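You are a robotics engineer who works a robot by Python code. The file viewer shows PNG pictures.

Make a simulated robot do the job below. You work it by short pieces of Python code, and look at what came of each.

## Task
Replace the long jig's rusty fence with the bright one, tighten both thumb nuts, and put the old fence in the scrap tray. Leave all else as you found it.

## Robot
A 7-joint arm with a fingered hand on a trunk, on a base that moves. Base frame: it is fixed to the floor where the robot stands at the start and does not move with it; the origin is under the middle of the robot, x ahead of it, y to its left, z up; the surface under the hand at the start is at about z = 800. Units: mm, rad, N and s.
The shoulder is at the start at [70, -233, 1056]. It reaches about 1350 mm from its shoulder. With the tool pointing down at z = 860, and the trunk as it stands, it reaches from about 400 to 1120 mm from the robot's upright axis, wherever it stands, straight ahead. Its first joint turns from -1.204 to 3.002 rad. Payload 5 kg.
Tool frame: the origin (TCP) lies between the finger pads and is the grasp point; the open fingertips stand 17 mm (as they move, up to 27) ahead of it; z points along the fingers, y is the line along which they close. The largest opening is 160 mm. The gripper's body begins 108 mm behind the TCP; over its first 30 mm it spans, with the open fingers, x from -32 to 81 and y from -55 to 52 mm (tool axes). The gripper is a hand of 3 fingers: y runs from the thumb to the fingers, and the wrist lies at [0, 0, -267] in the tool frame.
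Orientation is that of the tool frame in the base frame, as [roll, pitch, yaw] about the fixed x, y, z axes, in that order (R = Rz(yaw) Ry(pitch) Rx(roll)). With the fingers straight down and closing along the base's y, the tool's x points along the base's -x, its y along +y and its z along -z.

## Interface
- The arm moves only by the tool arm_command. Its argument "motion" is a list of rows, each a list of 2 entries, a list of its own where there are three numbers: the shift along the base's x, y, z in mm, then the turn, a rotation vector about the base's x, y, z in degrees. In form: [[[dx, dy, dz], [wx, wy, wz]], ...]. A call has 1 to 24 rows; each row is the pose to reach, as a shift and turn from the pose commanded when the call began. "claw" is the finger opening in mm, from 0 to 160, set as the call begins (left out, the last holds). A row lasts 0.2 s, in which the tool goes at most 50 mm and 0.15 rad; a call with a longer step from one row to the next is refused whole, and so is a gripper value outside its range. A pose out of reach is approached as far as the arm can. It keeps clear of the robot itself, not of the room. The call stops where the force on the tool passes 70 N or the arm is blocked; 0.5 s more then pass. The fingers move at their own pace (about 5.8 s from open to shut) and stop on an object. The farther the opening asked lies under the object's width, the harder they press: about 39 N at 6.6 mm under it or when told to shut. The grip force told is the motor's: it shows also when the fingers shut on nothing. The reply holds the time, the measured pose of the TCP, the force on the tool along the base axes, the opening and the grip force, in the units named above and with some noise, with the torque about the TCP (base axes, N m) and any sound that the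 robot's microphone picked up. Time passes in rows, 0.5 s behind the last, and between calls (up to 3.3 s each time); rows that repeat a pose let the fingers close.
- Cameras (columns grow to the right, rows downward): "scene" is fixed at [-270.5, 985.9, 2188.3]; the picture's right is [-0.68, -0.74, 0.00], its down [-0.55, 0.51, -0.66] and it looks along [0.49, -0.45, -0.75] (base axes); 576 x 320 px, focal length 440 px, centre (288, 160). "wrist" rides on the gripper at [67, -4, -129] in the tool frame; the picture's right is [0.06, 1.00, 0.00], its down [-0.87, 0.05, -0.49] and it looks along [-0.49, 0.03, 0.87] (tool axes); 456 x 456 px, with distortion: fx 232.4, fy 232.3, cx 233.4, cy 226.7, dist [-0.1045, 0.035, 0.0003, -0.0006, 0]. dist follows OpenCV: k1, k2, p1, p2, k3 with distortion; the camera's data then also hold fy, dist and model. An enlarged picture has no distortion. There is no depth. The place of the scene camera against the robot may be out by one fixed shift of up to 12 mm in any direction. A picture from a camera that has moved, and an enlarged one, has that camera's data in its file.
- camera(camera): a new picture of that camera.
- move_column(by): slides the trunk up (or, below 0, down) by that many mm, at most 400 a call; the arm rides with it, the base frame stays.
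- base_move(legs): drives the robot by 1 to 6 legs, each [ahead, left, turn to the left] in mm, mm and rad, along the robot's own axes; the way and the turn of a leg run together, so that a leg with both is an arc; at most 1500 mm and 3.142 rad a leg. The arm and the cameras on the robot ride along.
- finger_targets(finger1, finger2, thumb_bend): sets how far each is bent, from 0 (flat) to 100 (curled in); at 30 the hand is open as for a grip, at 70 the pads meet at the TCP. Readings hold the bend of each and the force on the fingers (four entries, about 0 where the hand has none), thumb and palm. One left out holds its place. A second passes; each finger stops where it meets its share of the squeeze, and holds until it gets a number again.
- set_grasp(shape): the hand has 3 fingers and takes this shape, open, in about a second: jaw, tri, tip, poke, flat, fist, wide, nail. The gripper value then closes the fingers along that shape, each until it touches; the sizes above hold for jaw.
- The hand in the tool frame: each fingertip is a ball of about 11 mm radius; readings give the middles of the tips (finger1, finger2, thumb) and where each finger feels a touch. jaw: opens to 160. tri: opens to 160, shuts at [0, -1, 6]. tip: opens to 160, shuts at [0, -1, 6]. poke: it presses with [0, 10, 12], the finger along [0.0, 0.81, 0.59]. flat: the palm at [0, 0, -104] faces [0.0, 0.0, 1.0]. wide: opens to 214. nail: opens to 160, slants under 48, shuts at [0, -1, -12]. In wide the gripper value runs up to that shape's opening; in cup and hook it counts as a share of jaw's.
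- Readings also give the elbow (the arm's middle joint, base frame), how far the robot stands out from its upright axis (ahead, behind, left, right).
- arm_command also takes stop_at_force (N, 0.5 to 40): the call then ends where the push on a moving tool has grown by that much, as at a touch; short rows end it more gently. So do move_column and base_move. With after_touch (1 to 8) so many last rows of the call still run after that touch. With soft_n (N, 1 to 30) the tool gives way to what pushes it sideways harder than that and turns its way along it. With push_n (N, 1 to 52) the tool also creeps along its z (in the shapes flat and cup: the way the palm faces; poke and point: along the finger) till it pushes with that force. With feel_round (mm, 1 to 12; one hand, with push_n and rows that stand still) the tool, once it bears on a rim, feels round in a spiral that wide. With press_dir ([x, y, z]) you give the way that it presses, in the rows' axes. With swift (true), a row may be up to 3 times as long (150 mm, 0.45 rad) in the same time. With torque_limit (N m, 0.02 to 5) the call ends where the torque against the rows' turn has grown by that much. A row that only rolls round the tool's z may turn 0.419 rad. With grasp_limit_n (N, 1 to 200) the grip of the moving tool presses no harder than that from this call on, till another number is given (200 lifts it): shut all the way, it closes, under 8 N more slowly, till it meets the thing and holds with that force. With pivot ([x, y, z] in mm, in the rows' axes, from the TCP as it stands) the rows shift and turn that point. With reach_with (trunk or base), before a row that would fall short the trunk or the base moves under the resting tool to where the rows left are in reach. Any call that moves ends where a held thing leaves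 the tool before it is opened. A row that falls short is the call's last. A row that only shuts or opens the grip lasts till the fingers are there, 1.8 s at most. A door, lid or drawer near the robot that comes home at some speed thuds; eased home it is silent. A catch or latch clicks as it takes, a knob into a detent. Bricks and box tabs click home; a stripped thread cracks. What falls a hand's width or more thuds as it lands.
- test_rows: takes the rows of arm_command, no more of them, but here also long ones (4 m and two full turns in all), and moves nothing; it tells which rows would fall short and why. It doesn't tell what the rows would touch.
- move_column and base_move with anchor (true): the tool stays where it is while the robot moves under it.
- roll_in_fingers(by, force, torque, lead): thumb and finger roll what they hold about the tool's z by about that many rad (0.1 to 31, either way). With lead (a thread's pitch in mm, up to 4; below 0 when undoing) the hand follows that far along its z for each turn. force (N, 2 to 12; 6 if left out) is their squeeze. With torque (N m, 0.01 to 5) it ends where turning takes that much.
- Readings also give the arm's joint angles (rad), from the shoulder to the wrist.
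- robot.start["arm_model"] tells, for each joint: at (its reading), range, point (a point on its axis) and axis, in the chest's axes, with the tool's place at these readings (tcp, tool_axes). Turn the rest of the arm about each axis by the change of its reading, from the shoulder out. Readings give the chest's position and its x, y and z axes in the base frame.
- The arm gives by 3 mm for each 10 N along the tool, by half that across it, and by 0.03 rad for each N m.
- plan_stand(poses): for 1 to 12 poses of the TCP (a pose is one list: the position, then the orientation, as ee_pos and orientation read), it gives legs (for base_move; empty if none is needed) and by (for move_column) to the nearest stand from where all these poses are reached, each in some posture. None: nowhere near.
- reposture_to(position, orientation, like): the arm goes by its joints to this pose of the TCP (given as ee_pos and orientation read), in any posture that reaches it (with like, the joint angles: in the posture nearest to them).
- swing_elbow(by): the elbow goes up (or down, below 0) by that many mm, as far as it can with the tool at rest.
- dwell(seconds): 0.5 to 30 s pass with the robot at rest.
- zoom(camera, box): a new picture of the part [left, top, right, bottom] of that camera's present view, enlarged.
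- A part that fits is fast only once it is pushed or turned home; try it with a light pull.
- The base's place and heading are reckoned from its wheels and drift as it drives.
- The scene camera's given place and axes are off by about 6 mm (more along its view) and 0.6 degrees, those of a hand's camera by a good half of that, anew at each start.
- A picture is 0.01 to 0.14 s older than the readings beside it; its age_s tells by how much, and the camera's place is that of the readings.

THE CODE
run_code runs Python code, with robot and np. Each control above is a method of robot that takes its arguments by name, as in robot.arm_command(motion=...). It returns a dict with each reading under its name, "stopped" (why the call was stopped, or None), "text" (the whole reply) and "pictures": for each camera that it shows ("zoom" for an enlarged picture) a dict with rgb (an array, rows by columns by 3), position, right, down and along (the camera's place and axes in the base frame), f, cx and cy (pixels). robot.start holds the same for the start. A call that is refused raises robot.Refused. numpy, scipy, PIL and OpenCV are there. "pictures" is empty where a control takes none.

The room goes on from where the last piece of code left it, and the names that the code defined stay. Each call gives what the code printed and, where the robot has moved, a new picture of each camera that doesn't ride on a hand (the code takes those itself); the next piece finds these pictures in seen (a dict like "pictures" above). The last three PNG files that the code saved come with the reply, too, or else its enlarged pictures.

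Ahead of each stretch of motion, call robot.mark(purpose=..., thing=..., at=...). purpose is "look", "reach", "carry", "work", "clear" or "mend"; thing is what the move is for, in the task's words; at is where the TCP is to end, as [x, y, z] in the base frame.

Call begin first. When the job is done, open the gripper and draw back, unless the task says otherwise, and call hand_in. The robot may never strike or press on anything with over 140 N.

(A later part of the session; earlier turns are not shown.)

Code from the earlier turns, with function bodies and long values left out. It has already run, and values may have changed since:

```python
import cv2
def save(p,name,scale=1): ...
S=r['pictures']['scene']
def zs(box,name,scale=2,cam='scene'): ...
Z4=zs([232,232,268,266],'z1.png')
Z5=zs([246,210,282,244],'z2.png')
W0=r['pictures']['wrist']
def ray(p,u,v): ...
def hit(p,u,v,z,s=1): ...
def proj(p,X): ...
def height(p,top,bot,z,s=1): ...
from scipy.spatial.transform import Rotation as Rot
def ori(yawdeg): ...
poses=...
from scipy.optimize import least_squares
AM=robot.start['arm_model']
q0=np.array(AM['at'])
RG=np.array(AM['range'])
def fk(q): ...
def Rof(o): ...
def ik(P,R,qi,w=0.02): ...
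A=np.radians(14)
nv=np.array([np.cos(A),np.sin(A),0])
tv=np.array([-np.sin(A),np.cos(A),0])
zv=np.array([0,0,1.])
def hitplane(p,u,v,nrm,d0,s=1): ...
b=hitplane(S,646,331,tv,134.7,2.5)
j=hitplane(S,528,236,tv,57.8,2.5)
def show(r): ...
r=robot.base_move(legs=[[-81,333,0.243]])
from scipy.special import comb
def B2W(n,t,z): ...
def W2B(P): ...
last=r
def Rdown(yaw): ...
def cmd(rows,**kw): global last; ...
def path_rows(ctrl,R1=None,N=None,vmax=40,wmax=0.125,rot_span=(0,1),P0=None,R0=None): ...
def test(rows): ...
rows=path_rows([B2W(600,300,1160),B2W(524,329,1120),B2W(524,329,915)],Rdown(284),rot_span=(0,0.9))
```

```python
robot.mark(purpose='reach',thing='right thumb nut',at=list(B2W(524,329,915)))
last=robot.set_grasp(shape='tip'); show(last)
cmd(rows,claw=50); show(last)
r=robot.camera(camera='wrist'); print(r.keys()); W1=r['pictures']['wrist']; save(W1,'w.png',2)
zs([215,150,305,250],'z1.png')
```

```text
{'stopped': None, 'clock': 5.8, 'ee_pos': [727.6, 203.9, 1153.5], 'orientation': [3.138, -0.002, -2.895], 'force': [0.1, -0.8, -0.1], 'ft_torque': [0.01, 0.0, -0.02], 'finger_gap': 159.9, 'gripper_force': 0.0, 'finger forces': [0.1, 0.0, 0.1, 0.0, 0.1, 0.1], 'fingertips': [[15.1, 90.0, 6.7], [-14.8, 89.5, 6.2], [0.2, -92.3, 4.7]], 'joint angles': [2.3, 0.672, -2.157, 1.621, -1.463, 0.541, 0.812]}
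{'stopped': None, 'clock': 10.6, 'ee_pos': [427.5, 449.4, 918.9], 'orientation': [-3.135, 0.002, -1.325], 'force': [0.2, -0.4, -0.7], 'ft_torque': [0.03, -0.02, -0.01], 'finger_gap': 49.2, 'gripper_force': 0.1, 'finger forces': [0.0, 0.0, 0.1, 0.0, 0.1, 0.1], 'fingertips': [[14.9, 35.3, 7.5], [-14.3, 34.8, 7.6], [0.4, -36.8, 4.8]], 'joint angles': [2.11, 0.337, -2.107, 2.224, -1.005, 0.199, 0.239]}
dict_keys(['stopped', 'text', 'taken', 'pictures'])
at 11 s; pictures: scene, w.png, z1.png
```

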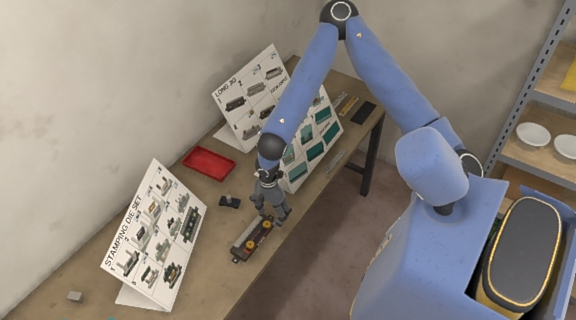

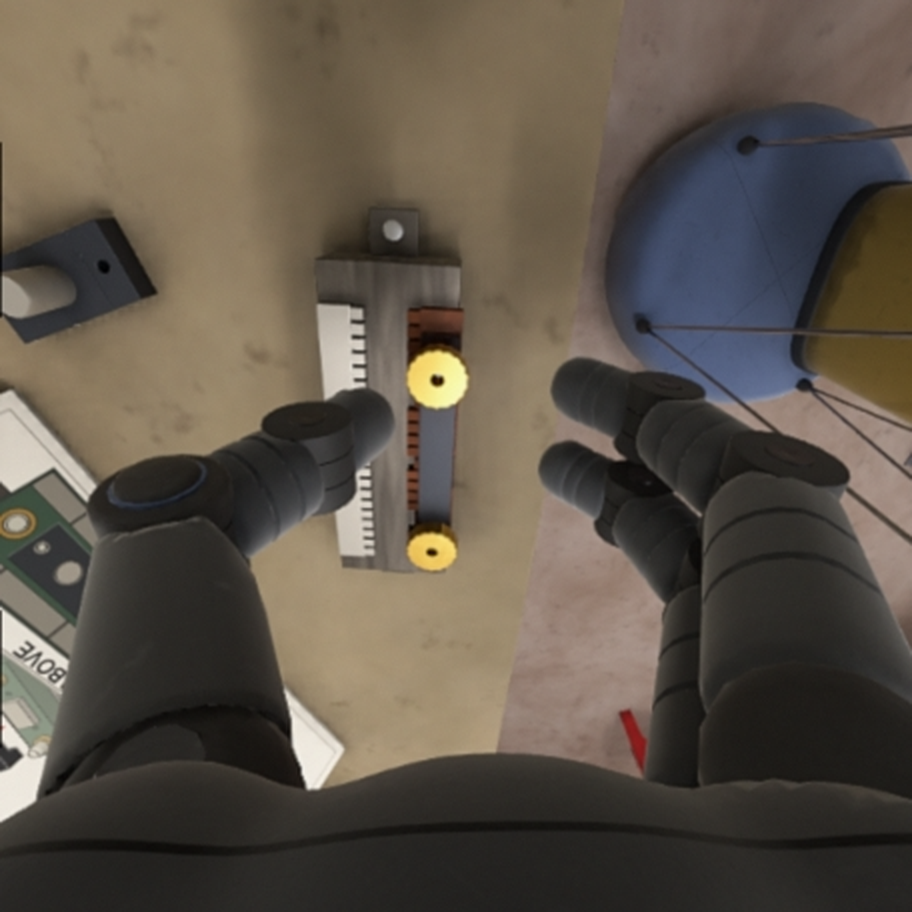

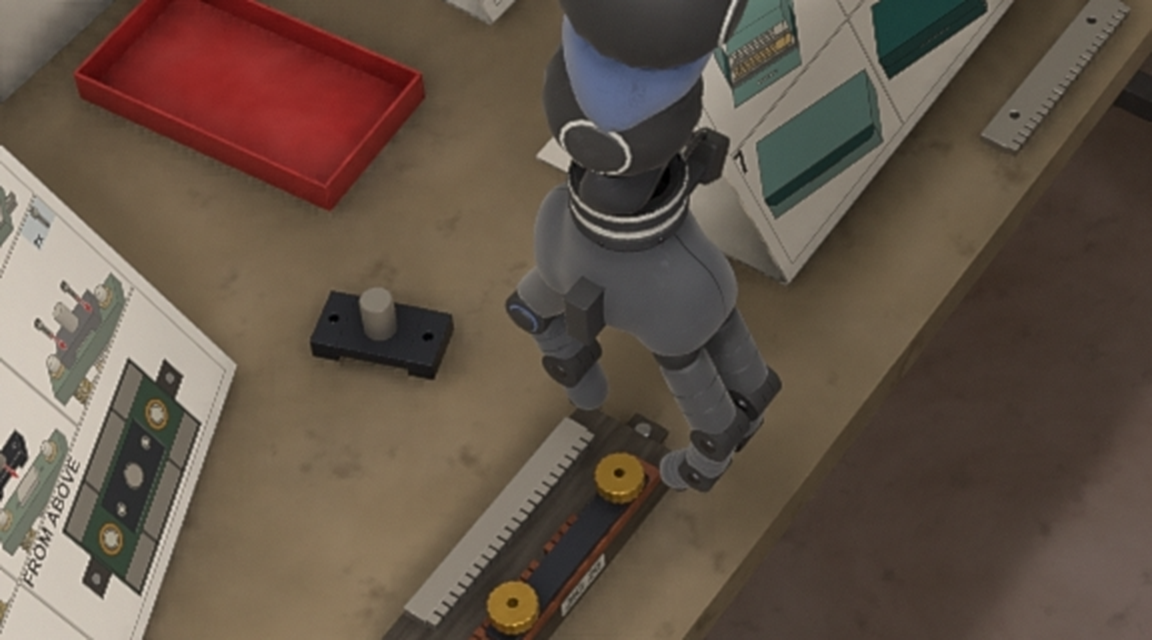

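```python
print(r['text'],r['taken'])
Wa=zs([150,100,270,220],'z1.png',cam='wrist'); Wb=zs([160,210,250,300],'z2.png',cam='wrist')
np.set_printoptions(precision=4)
for p in (W1,Wa,Wb): print({k:v for k,v in p.items() if k!='rgb'})
np.set_printoptions(precision=2)
```

```text
taken 
{'position': array([ 448.3,  384.4, 1047.3]), 'right': array([-0.9529, -0.303 , -0.0079]), 'down': array([-0.2674,  0.828 ,  0.4928]), 'along': array([-0.1429,  0.4717, -0.8701]), 'f': 232.4, 'cx': 233.4, 'cy': 226.7, 'fy': 232.3, 'dist': array([-0.1045,  0.035 ,  0.0003, -0.0006,  0.    ]), 'model': 'radial', 'age_s': 0.09}
{'position': array([ 448.3,  384.4, 1047.3]), 'right': array([-0.9529, -0.303 , -0.0079]), 'down': array([-0.2674,  0.828 ,  0.4928]), 'along': array([-0.1429,  0.4717, -0.8701]), 'f': 845.2, 'cx': 317.0, 'cy': 480.5, 'age_s': 0.09}
{'position': array([ 448.3,  384.4, 1047.3]), 'right': array([-0.9529, -0.303 , -0.0079]), 'down': array([-0.2674,  0.828 ,  0.4928]), 'along': array([-0.1429,  0.4717, -0.8701]), 'f': 1156.4, 'cx': 372.4, 'cy': 83.9, 'age_s': 0.09}
at 11 s; pictures: z1.png, z2.png
```

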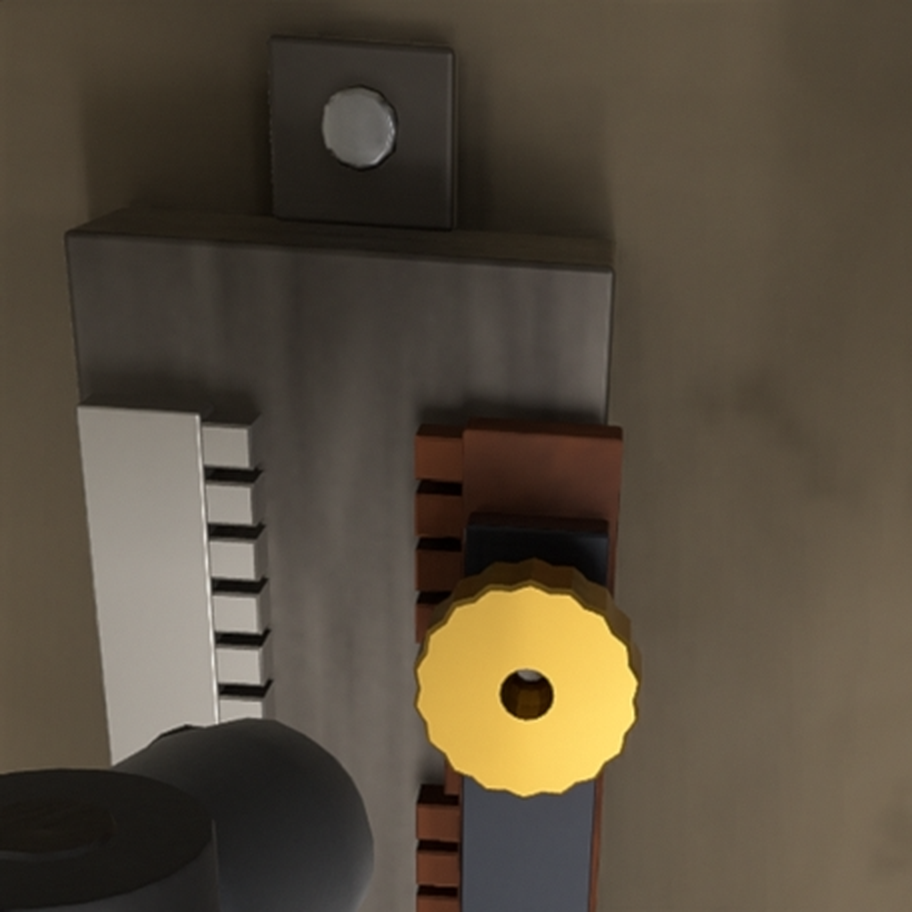

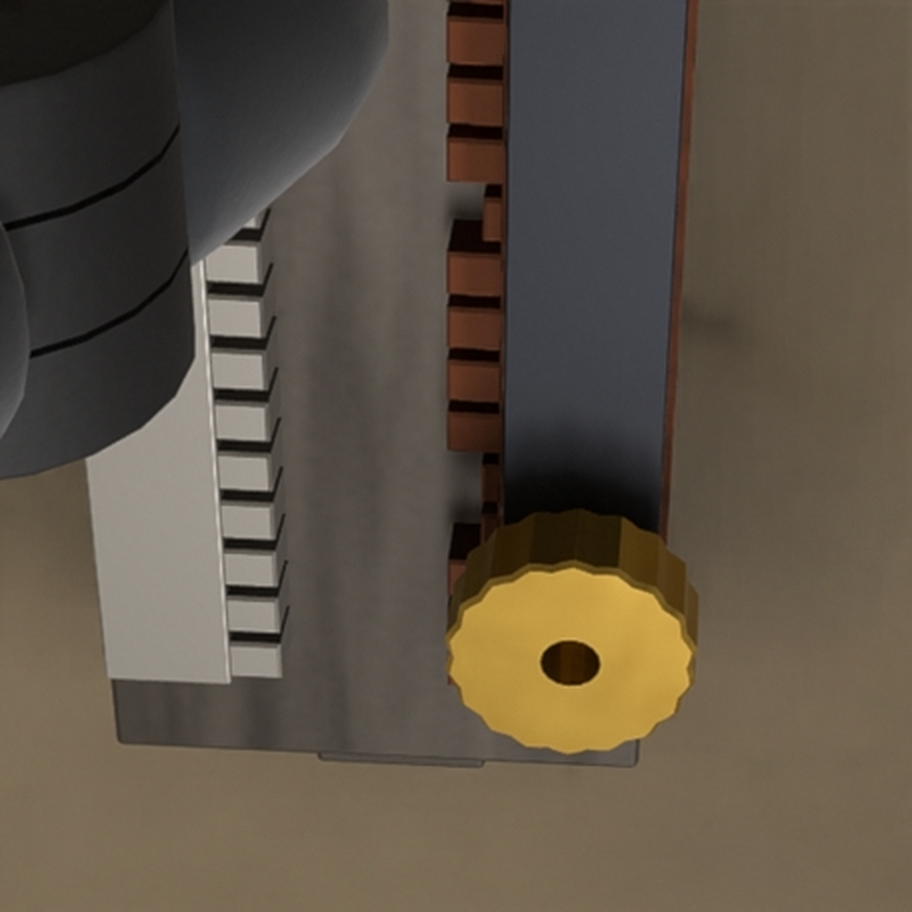

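```python
# common points: (scene pic,uv),(wrist pic,uv)
PTS={'nutR':((Z5,628,261),(Wa,527,694)),'nutL':((Z4,578,229),(Wb,570.5,663)),
'baseRfar':((Z5,523,51),(Wa,66,235)),'baseRnear':((Z5,798,207),(Wa,614,270)),
'baseLfar':((Z4,194,337),(Wb,117,742)),'baseLnear':((Z4,481,510),(Wb,637,767)),
'combRfar':((Z5,473,97),(Wa,78,406)),'combRnear':((Z5,532,130),(Wa,200,413)),
'combLfar':((Z4,259,245),(Wb,108,679)),'combLnear':((Z4,322,282),(Wb,230,684)),
'fenceRnear':((Z5,752,260),(Wa,622,438)),'barRnear':((Z5,717,270),(Wa,608,534)),'bolt':((Z5,698,133),(Wa,358,129))}
def tri(rays):
    Am=sum(np.eye(3)-np.outer(d,d) for o,d in rays); b=sum((np.eye(3)-np.outer(d,d))@o for o,d in rays)
    X=np.linalg.solve(Am,b); return X,np.concatenate([np.cross(X-o,d) for o,d in rays])
def solve(x):
    out={};res=[]
    c=np.array([420,490,830.]); Rz=Rot.from_rotvec(x[3:6]).as_matrix()
    for k,(a,b) in PTS.items():
        o,d=ray(a[0],a[1]/2,a[2]/2); o=Rz@(o-c)+c+x[:3]; d=Rz@d
        X,e=tri([(o,d),ray(b[0],b[1]/2,b[2]/2)]); out[k]=X; res+=list(e)
    zb=[out[k][2] for k in out if k.startswith('base')]; zc=[out[k][2] for k in out if k.startswith('comb')]
    res+=list(0.1*(np.array(zb)-np.mean(zb)))+list(0.1*(np.array(zc)-np.mean(zc)))+list(x[:3]*0.005)+list(x[3:]*5)
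    return out,np.array(res)
s=least_squares(lambda x:solve(x)[1],np.zeros(6)); out,res=solve(s.x); print(s.x[:3],np.degrees(s.x[3:]),res.std())
for k,v in out.items(): print(k,W2B(v))
print(np.linalg.norm(out['nutR']-out['nutL']))
zt=out['nutL'][2]
T=hit(Wb,583,566,zt-0.3,2); print('nut rim',W2B(T),'bottom',W2B(hitplane(Wb,581,508,tv,T@tv,2)))
print('dia',np.linalg.norm(hit(Wb,446,660,zt,2)-hit(Wb,697,660,zt,2)))
print('tcp',W2B(last['ee_pos']))
```

```text
[16.17  8.87 -1.98] [ 0.41 -1.25  0.28] 0.05135909602130329
nutR [537.74 337.66 854.37]
nutL [537.61 437.18 854.16]
baseRfar [596.97 293.43 825.49]
baseRnear [530.41 293.38 823.73]
baseLfar [597.18 481.44 824.16]
baseLnear [530.   481.08 824.17]
combRfar [595.06 311.93 833.32]
combRnear [580.43 311.91 833.21]
combLfar [595.06 462.9  832.72]
combLnear [580.23 462.71 832.67]
fenceRnear [528.13 312.04 830.46]
barRnear [529.08 321.94 838.67]
bolt [564.2  280.82 807.37]
99.52099243945655
nut rim [536.63 423.81 853.86] bottom [537.53 423.81 843.99]
dia 27.43368132160944
tcp [523.52 332.63 918.9 ]
at 11 s; pictures: none, as the robot has not moved
```

```python
F0a=robot.zoom(camera='wrist',box=[40,170,160,290])['pictures']['zoom']; F0b=robot.zoom(camera='wrist',box=[330,170,450,290])['pictures']['zoom']
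F1a=zs([150,180,210,240],'z1.png',cam='wrist'); F1b=zs([255,170,345,260],'z2.png',cam='wrist')
st1=dict(last)
def camtool(p,st):
    R=Rof(st['orientation']); return R.T@(p['position']-np.array(st['ee_pos'])),R.T@np.array([p['right'],p['down'],p['along']]).T
np.set_printoptions(precision=4)
print(camtool(W0,robot.start)); print(camtool(W1,last))
np.set_printoptions(precision=2)
```

```text
(array([  66.8929,   -4.4293, -130.3026]), array([[ 0.0636, -0.8689, -0.4908],
       [ 0.998 ,  0.0552,  0.0316],
       [-0.0003, -0.492 ,  0.8707]]))
(array([  67.8507,   -5.2058, -128.5044]), array([[ 0.062 , -0.8692, -0.4906],
       [ 0.998 ,  0.0546,  0.0296],
       [ 0.0012, -0.4914,  0.8709]]))
at 11 s; pictures: z1.png, z2.png
```

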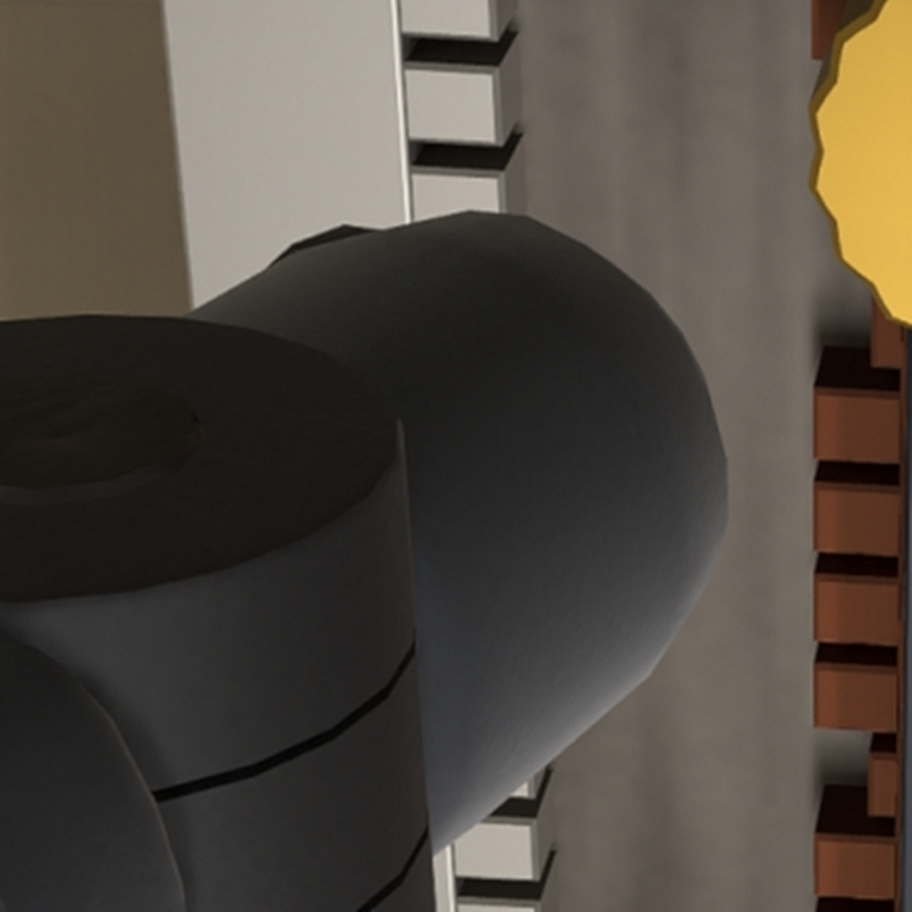

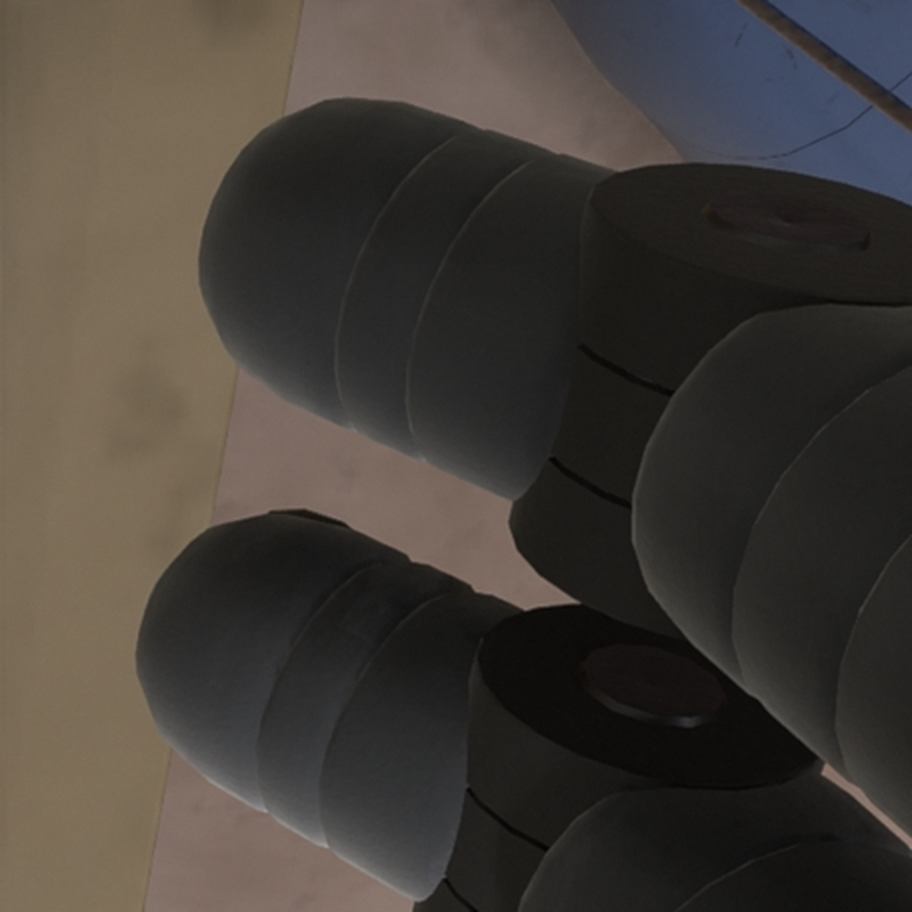

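```python
CT=[camtool(W0,robot.start),camtool(W1,last)]
def mount():
    return np.mean([c[0] for c in CT],0), Rot.from_matrix([c[1] for c in CT]).mean().as_matrix()
tc,Rc=mount()
f0=robot.start['fingertips']; f1=st1['fingertips']
SIL=[(F0a,f0[2],1,[(455,164),(505,177),(545,204),(580,245),(594,290),(587,330)]),
(F0b,f0[0],0,[(310,133),(265,142),(215,177),(190,212),(183,245),(195,288)]),
(F0b,f0[1],0,[(190,413),(150,421),(115,446),(91,497),(97,535)]),
(F1a,f1[2],1,[(470,211),(525,217),(600,256),(660,310),(700,375),(726,470),(722,540),(690,612)]),
(F1b,f1[0],0,[(345,97),(290,113),(240,152),(210,205),(199,270),(215,330)]),
(F1b,f1[1],0,[(265,515),(215,526),(170,562),(143,612),(137,660),(160,730)])]
def silres(x):
    R=Rot.from_rotvec(x[3:6]).as_matrix()@Rc; o=tc+x[:3]; res=[]
    for p,c,k,pts in SIL:
        for u,v in pts:
            d=R@np.array([(u/2-p['cx'])/p['f'],(v/2-p['cy'])/p['f'],1]); d/=np.linalg.norm(d)
            res.append((np.linalg.norm(np.cross(np.array(c)-o,d))-x[6+k])/0.4)
    return np.r_[res,x[:3]/3,x[3:6]/0.006]
s=least_squares(silres,np.r_[np.zeros(6),11,12]); print(s.x[:3],np.degrees(s.x[3:6]),s.x[6:],s.fun*0.4)
print(np.sqrt(np.diag(np.linalg.inv(s.jac.T@s.jac))))
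XC=s.x.copy()
def toolpose(p):
    Rw=np.array([p['right'],p['down'],p['along']]).T; U,_,V=np.linalg.svd(Rw); Rw=U@V
    R=Rw@Rc.T; return p['position']-R@tc,R
def corr(p,x=None):
    x=XC if x is None else x
    P,R=toolpose(p); Rw=R@Rot.from_rotvec(x[3:6]).as_matrix()@Rc
    q=dict(p); q['position']=P+R@(tc+x[:3]); q['right'],q['down'],q['along']=Rw.T; return q
for z in (850,852,854,856):
    a=hit(corr(Wa),527,694,z,2); b=hit(corr(Wb),570.5,663,z,2); print(z,W2B(a),W2B(b),np.linalg.norm(a-b))
```

```text
[-0.28  0.2  -1.88] [0.16 0.22 0.35] [10.36 12.07] [ 0.22  0.29  0.11  0.22  0.24 -0.09  0.44  0.42  0.05  0.03 -0.16 -0.63 -0.43  0.04  0.28  0.52  0.38 -0.38 -0.12 -0.21 -0.16 -0.14  0.03  0.1
 -0.11  0.36  0.46  0.39  0.17  0.08 -0.1  -0.9  -0.57 -0.48 -0.32 -0.14  0.09 -0.04  0.03 -0.25  0.19  0.26  0.41]
[0.76 0.69 0.59 0.   0.01 0.   0.28 0.31]
850 [538.88 339.38 850.  ] [539.31 441.43 850.  ] 102.05518328987365
852 [538.77 338.63 852.  ] [539.2  439.66 852.  ] 101.03042845179895
854 [538.65 337.88 854.  ] [539.08 437.88 854.  ] 100.00567361372416
856 [538.54 337.13 856.  ] [538.97 436.11 856.  ] 98.98091877564929
at 11 s; pictures: none, as the robot has not moved
```

```python
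def wpic(): return robot.camera(camera='wrist')['pictures']['wrist']
def cur(add=False):
    global tc,Rc
    p=wpic()
    if add: CT.append(camtool(p,last))
    return toolpose(p)
for i in range(3): print(W2B(cur()[0]))
def tiltinfo(R): return 'yaw %.2f z-axis(n,t) %s'%(np.degrees(np.arctan2(R[1,0],R[0,0]))%360,np.degrees(W2B(R[:,2])[:2]))
def rep():
    P,R=cur(True); r=last
    print('TCP',W2B(P),tiltinfo(R),'| stop',r['stopped'],'t',r['clock'],'F',W2B(r['force']),'T',W2B(r['ft_torque']),'gap',r['finger_gap'],'grip',r['gripper_force'],r['finger forces'],r['fingertips'],'q7',r['joint angles'][6])
def go(ctrl,yaw=None,R1=None,vmax=40,wmax=0.125,N=None,rot_span=(0,1),hold=0,**kw):
    P,R=cur()
    if yaw is not None: R1=Rdown(yaw)
    rows=path_rows([B2W(*c) for c in ctrl],R1,N=N,vmax=vmax,wmax=wmax,rot_span=rot_span,P0=P,R0=R)
    rows+= [rows[-1]]*hold
    cmd(rows,**kw); rep(); return last
NR=np.array([538.7,337.9]); NL=np.array([539.1,437.9]); YAW=283.75
robot.mark(purpose='reach',thing='right thumb nut',at=list(B2W(*NR,856.5)))
go([(*NR,895),(*NR,880),(*NR,856.5)],yaw=YAW,vmax=14,claw=38)
Wc=zs([170,160,310,300],'z1.png',cam='wrist'); zs([246,205,286,245],'z2.png')
```

```text
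[524.06 332.13 917.99]
[524.06 332.13 917.99]
[524.06 332.13 917.99]
TCP [540.   337.67 856.74] yaw 283.53 z-axis(n,t) [-0.24  0.1 ] | stop None t 12.3 F [-0.39  0.92 -0.3 ] T [ 0.06 -0.04  0.02] gap 36.6 grip 0.1 [0.0, 0.0, 0.1, 0.1, 0.1, 0.1] [[14.8, 29.4, 7.0], [-15.4, 29.6, 5.9], [-0.8, -30.8, 4.9]] q7 0.206
at 12 s; pictures: scene, z1.png, z2.png
```

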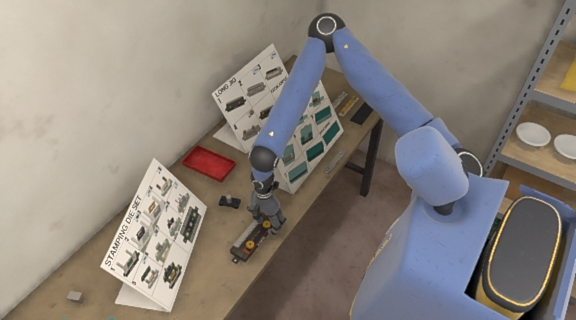

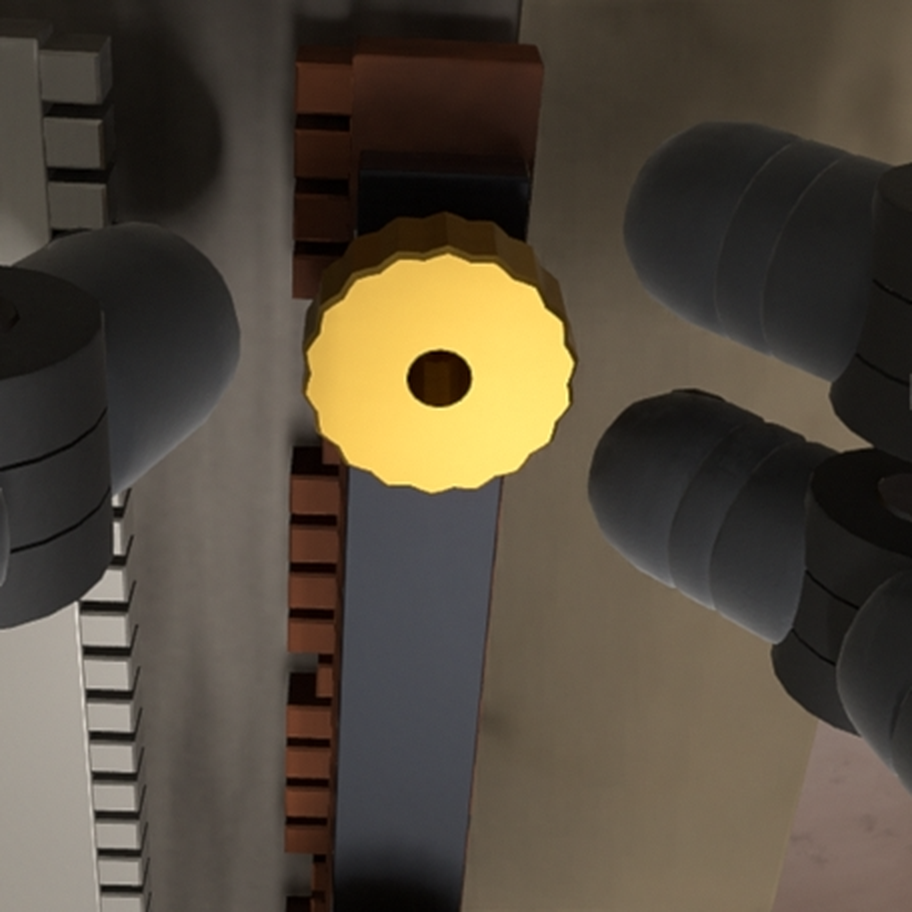

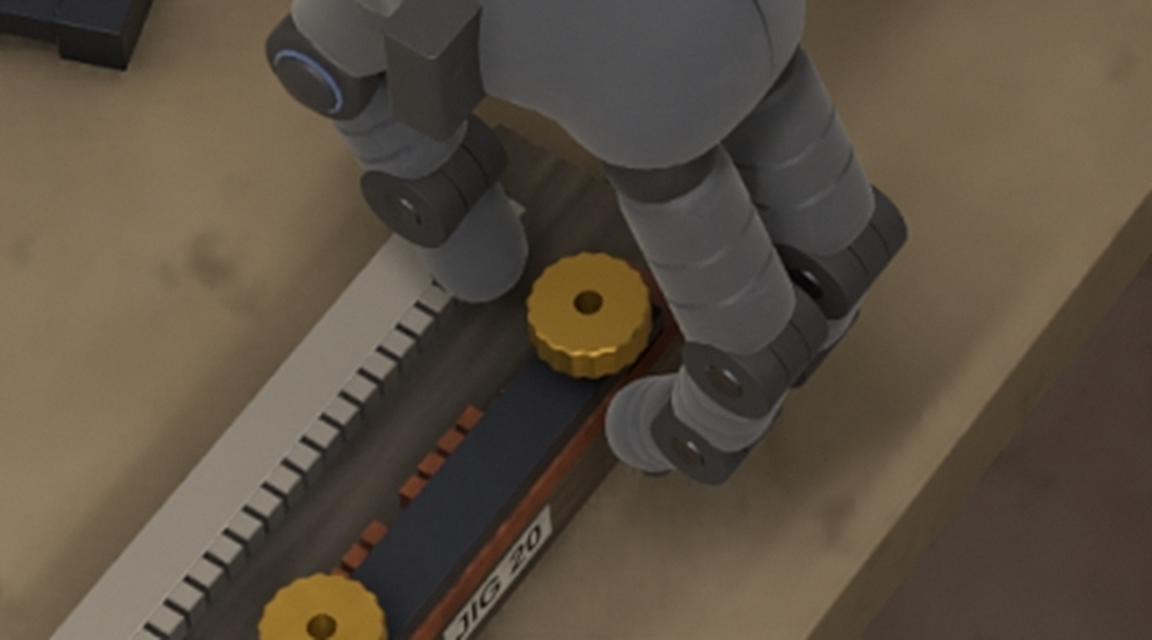

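```python
def nut_hole(p,guess,rad=25):
    # dark hole inside the bright brass top; guess in px of p
    g=np.asarray(p['rgb']).astype(float)[...,0]; u,v=map(int,guess)
    sub=g[v-rad:v+rad+1,u-rad:u+rad+1]; hi=np.percentile(sub,75); m=(sub<0.68*hi).astype(np.uint8)
    n,lab,stt,cen=cv2.connectedComponentsWithStats(m)
    i=min([i for i in range(1,n) if stt[i,4]>30],key=lambda i:np.hypot(*(cen[i]-rad))); return cen[i]+[u-rad+.5,v-rad+.5],stt[i,4]
def zoomat(X,half=30,name=None,scale=2):
    p=corr(wpic()); u,v=proj(p,X); u=int(round(u)); v=int(round(v))
    z=robot.zoom(camera='wrist',box=[u-half,v-half,u+half,v+half])['pictures']['zoom']
    if name: save(z,name,scale)
    return z
Wc1=zoomat(B2W(*NR,854),30,'z1.png'); Wc2=zoomat(B2W(*NL,854),30,'z2.png')
h1,_=nut_hole(Wc1,proj(corr(Wc1),B2W(*NR,854)),70); h2,_=nut_hole(Wc2,proj(corr(Wc2),B2W(*NL,854)),40)
g1,_=nut_hole(Wa,(263,347)); g2,_=nut_hole(Wb,(285,331)); print(h1,h2,g1,g2)
a,e=tri([ray(corr(Wc1),*h1),ray(corr(Wa),*g1)]); b,e2=tri([ray(corr(Wc2),*h2),ray(corr(Wb),*g2)]); print(W2B(a),e,W2B(b),e2)
for z in (853,854,855):
    a=hit(corr(Wc1),*h1,z); b=hit(corr(Wc2),*h2,z); print(W2B(a),W2B(b),np.linalg.norm(a-b))
print([c[0] for c in CT])
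```

```text
[233.28 236.08] [232.01 236.17] [263.41 347.36] [285.15 331.58]
[538.48 336.14 859.09] [ 0.09 -0.06 -0.04 -0.09  0.06  0.03] [538.89 434.03 858.4 ] [ 0.02 -0.02 -0.03 -0.02  0.03  0.03]
[538.28 339.34 853.  ] [538.69 440.89 853.  ] 101.5476339140185
[538.32 338.83 854.  ] [538.74 439.62 854.  ] 100.79477117947667
[538.37 338.32 855.  ] [538.78 438.36 855.  ] 100.04190844493485
[array([  66.89,   -4.43, -130.3 ]), array([  67.85,   -5.21, -128.5 ]), array([  67.55,   -5.4 , -130.97])]
at 12 s; pictures: z1.png, z2.png
```

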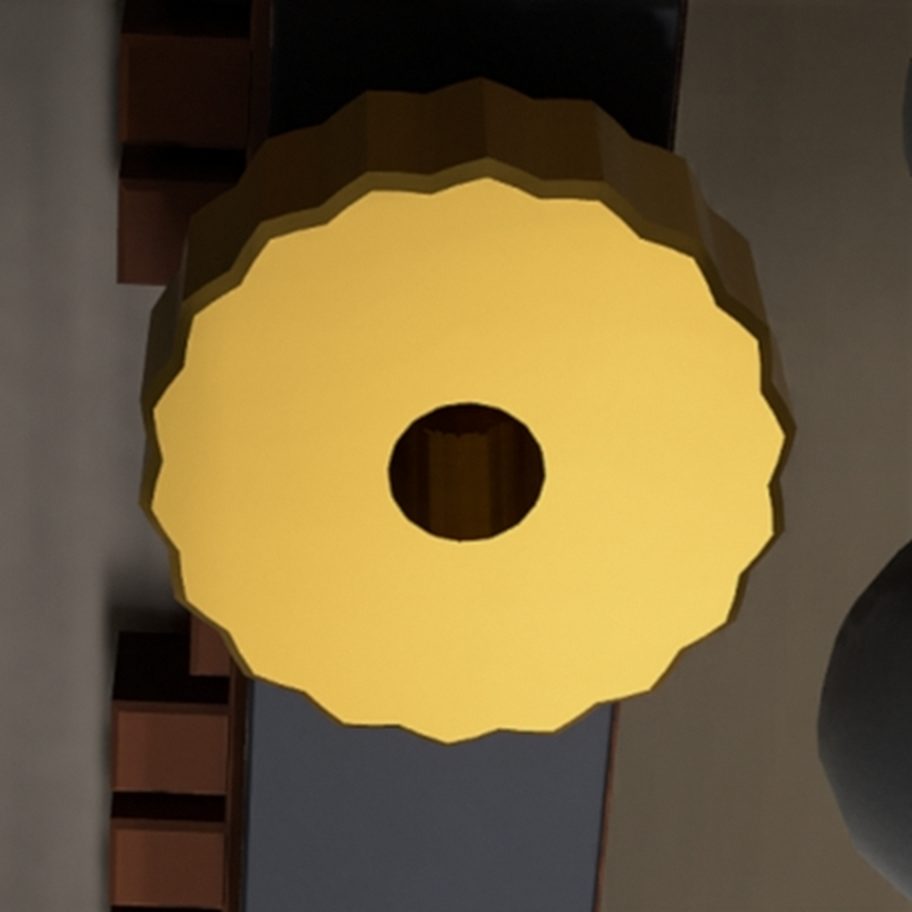

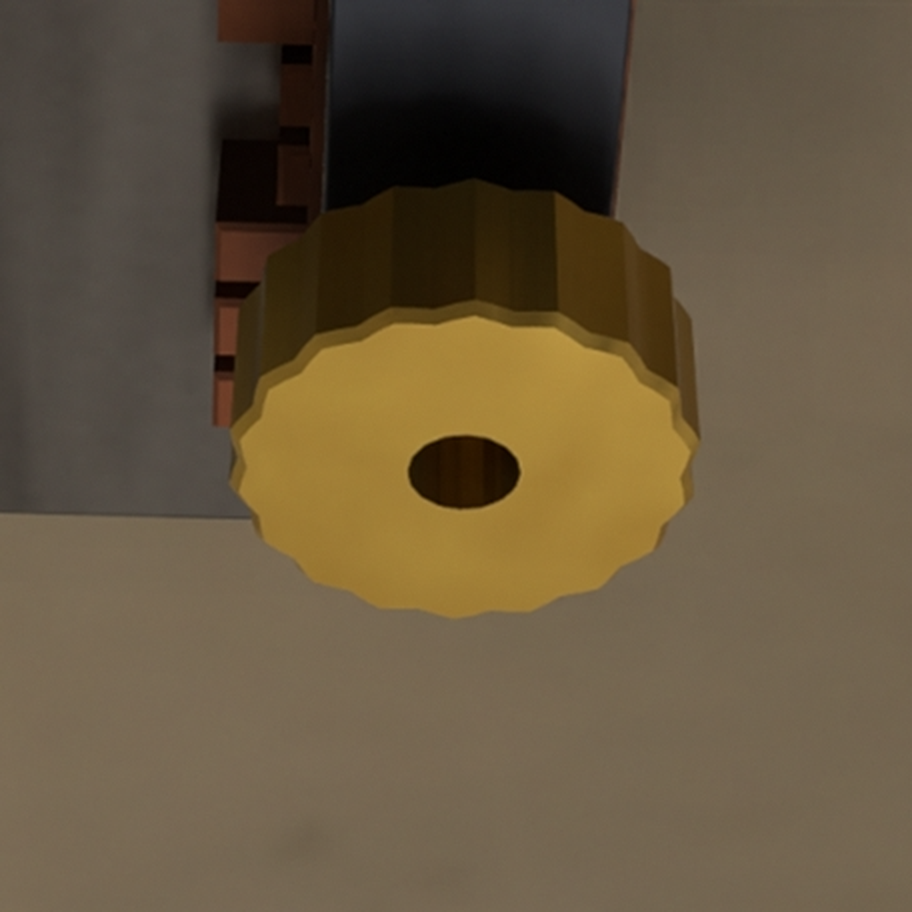

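```python
robot.mark(purpose='work',thing='right thumb nut',at=list(B2W(*NR,858)))
last=robot.roll_in_fingers(by=-6.3,force=8,torque=0.6,lead=-1.0); print(last['text']); rep()
Wd1=zoomat(B2W(*NR,855),60,'z1.png'); zs([246,205,286,245],'z2.png')
```

```text
clock: 63.0
ee_pos: [441.3, 458.6, 859.7]
orientation: [3.139, -0.046, -1.362]
force: [0.0, 0.5, 0.6]
mean force: [-0.87, 0.06, 0.13]
ft_torque: [0.0, -0.01, 0.01]
finger_gap: 45.9
gripper_force: 0.1
shape: tip
bend: [58.0, 59.0, 58.0]
finger forces: [0.1, 0.0, 0.0, 0.0, 0.0, 0.1]
fingertips: [[15.6, 33.8, 6.5], [-14.9, 33.4, 6.9], [0.1, -34.8, 5.2]]
joint angles: [1.794, 0.368, -1.869, 2.133, -1.326, 0.07, 0.209]
elbow: [550.1, 84.0, 1342.7]
trunk travel left (down, up): [-625.0, 315.0]
robot x, y, heading: [-126.9, 325.3, 0.243]
stands out: [679.0, 280.0, 280.0, 488.0]
chest position: [-119.8, 326.6, 1235.9]
chest axes: [[0.9694, 0.2455, -0.0046], [-0.2454, 0.9694, 0.0025], [0.0051, -0.0013, 1.0]]
fingers rolled: -6.301
strokes: 7
TCP [539.42 338.25 859.85] yaw 281.99 z-axis(n,t) [-0.14 -2.71] | stop None t 63.0 F [0.12 0.49 0.6 ] T [-0.   -0.01  0.01] gap 45.9 grip 0.1 [0.1, 0.0, 0.0, 0.0, 0.0, 0.1] [[15.6, 33.8, 6.5], [-14.9, 33.4, 6.9], [0.1, -34.8, 5.2]] q7 0.209
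at 63 s; pictures: scene, z1.png, z2.png
```

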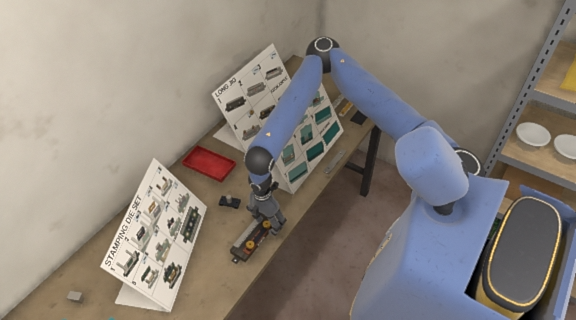

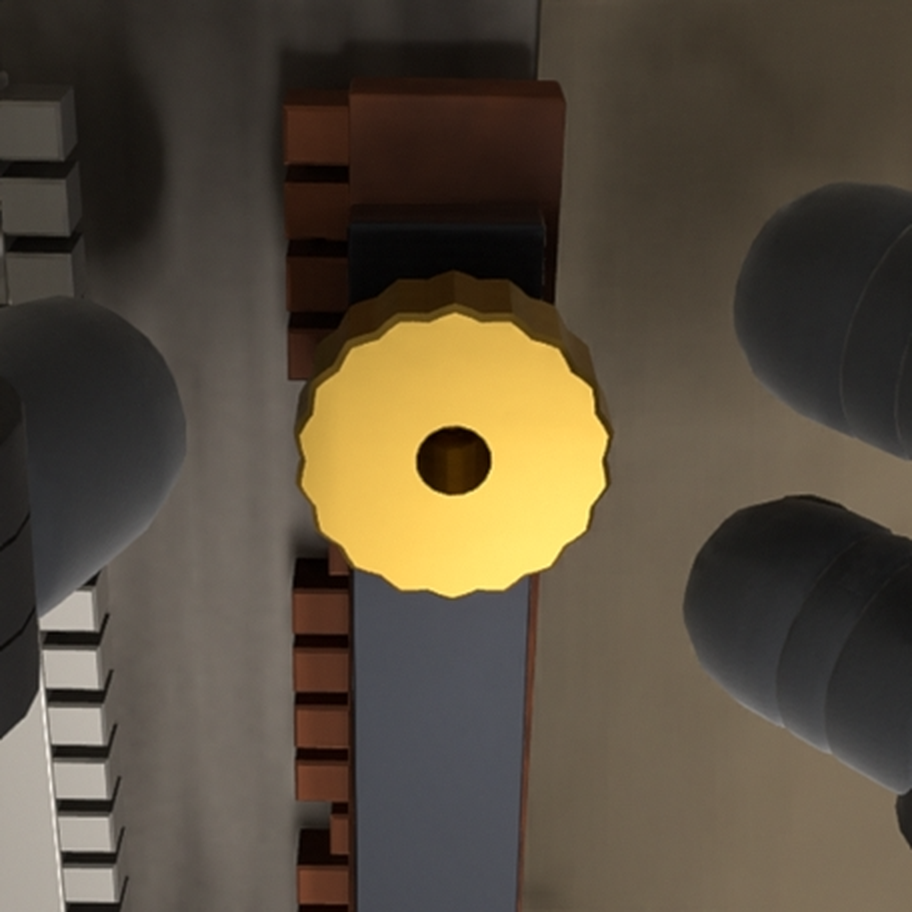

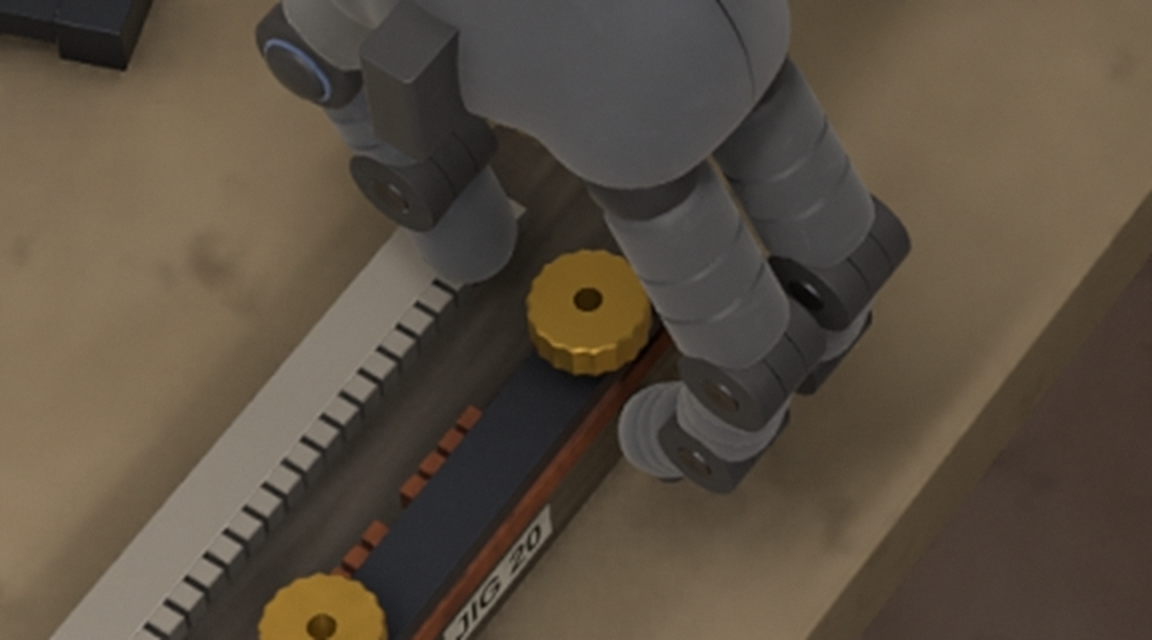

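```python
NR=np.array([538.4,338.3]); NL=np.array([538.8,438.3])
def yaw_of(R): return np.degrees(np.arctan2(R[1,0],R[0,0]))
def spin_rows(dyaw,target=None,dz=0.0,step=22.0,fix=True):
    """turn about the vertical by dyaw (deg); the first two rows also straighten the tool and bring the TCP to target; dz is spread over the turn"""
    P,R=cur(); sh=np.zeros(3) if target is None else B2W(*target)-P
    zt=R[:,2]; ax=np.cross(zt,-zv); wfix=ax if fix else np.zeros(3)
    a=abs(dyaw); sg=np.sign(dyaw)
    if a<25: ang=list(np.linspace(0,a,max(2,int(np.ceil(a/7)))+1)[1:])
    else:
        n=int(np.ceil((a-12-7)/step)); ang=[5,12]+list(np.linspace(12,a-7,n+1)[1:])+[a]
    rows=[]
    for i,g in enumerate(ang):
        f=min(1,(i+1)/2)
        Rr=Rot.from_rotvec(zv*np.radians(sg*g))*Rot.from_rotvec(wfix*f)
        rows.append((sh*f+zv*dz*g/a,np.degrees(Rr.as_rotvec())))
    return rows
SBOX={'R':[256,214,278,236],'L':[239,234,261,256]}
def scene_nut(side,name=None):
    p=robot.zoom(camera='scene',box=SBOX[side])['pictures']['zoom']
    if name: save(p,name,1.5)
    im=np.asarray(p['rgb']).astype(float); m=((im[...,0]-im[...,2])>0.62*im[...,0])&(im[...,1]>0.6*im[...,0])&(im[...,0]>90)
    n,lab,stt,cen=cv2.connectedComponentsWithStats(m.astype(np.uint8)); i=1+np.argmax(stt[1:,4])
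    h,ar=nut_hole(p,cen[i]-[0,8],30)
    ref=hit(Z5,628,261,855,2) if side=='R' else hit(Z4,578,229,855,2)
    o,d=ray(p,*h); t=((ref-o)[:2]@d[:2])/(d[:2]@d[:2]); X=o+t*d
    return round(X[2],2), round(np.linalg.norm((X-ref)[:2]),2)
print(scene_nut('R','z1.png'),scene_nut('L'))
rows=spin_rows(-125,(*NR,857.5)); test(rows)
cmd(rows,claw=34); rep()
```

```text
(np.float64(855.75), np.float64(0.15)) (np.float64(854.2), np.float64(0.19))
every row is in reach
fingertips at the last pose, as now bent (base frame): [[439.0, 496.0, 851.0], [466.0, 483.0, 850.0], [426.0, 426.0, 852.0]]
TCP [512.06 340.98 856.47] yaw 195.88 z-axis(n,t) [-2.8  0. ] | stop stopped in row 7: the force on the tool passed its limit at 76 N (the readings are from after the stop); the commanded pose is now the measured one t 65.3 F [-4.29  1.79 -0.4 ] T [0.06 0.06 0.11] gap 38.1 grip 0.0 [0.0, 3.9, 0.0, 0.1, 0.1, 0.1] [[14.4, 29.1, 5.9], [-15.7, 25.2, 4.9], [0.0, -30.6, 5.2]] q7 1.73
at 65 s; hardest force stop 76 N; pictures: scene, z1.png
```

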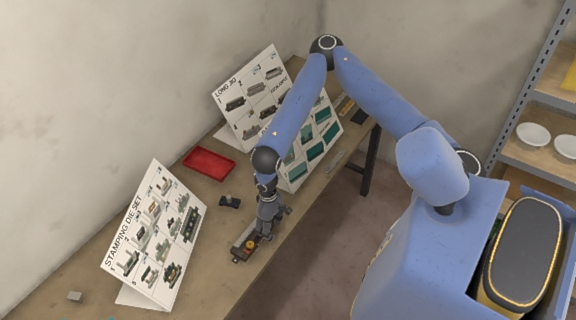

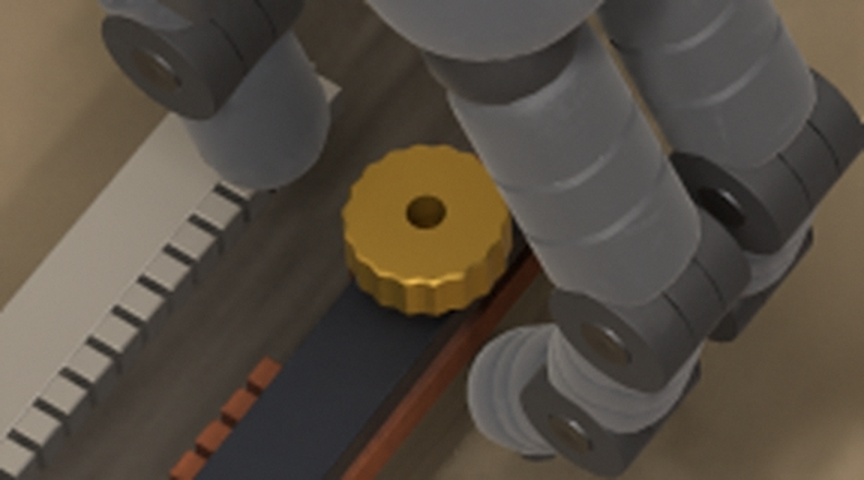

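```python
print(last['text'])
for a,b in rows: print(a,b)
save(wpic(),'w.png',2); zs([236,195,296,255],'z2.png'); zoomat(B2W(*NR,850),80,'z1.png')
```

```text
clock: 65.3
ee_pos: [412.5, 454.1, 855.5]
orientation: [3.139, -0.047, -2.865]
force: [-4.6, 0.7, -0.4]
ft_torque: [0.04, 0.07, 0.11]
finger_gap: 38.1
gripper_force: 0.0
shape: tip
bend: [60.0, 63.0, 60.0]
finger forces: [0.0, 3.9, 0.0, 0.1, 0.1, 0.1]
fingertips: [[14.4, 29.1, 5.9], [-15.7, 25.2, 4.9], [0.0, -30.6, 5.2]]
touch: [-, [-21.1, 24.5, 16.3], -]
joint angles: [1.805, 0.391, -1.892, 2.178, -1.253, 0.091, 1.73]
elbow: [551.9, 71.1, 1348.0]
joints allow a turn about the tool's z of: [1.222, -4.712]
trunk travel left (down, up): [-625.0, 315.0]
robot x, y, heading: [-125.4, 328.7, 0.253]
stands out: [674.0, 280.0, 280.0, 502.0]
chest position: [-122.0, 326.7, 1234.6]
chest axes: [[0.9694, 0.2455, -0.0041], [-0.2455, 0.9694, 0.0024], [0.0046, -0.0013, 1.0]]
stops so far: 1, the hardest at 76 N
stopped in row 7: the force on the tool passed its limit at 76 N (the readings are from after the stop); the commanded pose is now the measured one
[-0.5  -0.1  -1.18] [ 1.34  0.2  -5.  ]
[-1.01 -0.2  -2.35] [  2.71   0.23 -12.  ]
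[-1.01 -0.2  -2.35] [  2.74  -0.27 -33.19]
[-1.01 -0.2  -2.35] [  2.71  -0.79 -54.39]
[-1.01 -0.2  -2.35] [  2.61  -1.32 -75.58]
[-1.01 -0.2  -2.35] [  2.44  -1.87 -96.78]
[-1.01 -0.2  -2.35] [   2.18   -2.43 -117.97]
[-1.01 -0.2  -2.35] [   2.08   -2.62 -124.97]
at 65 s; pictures: w.png, z2.png, z1.png
```

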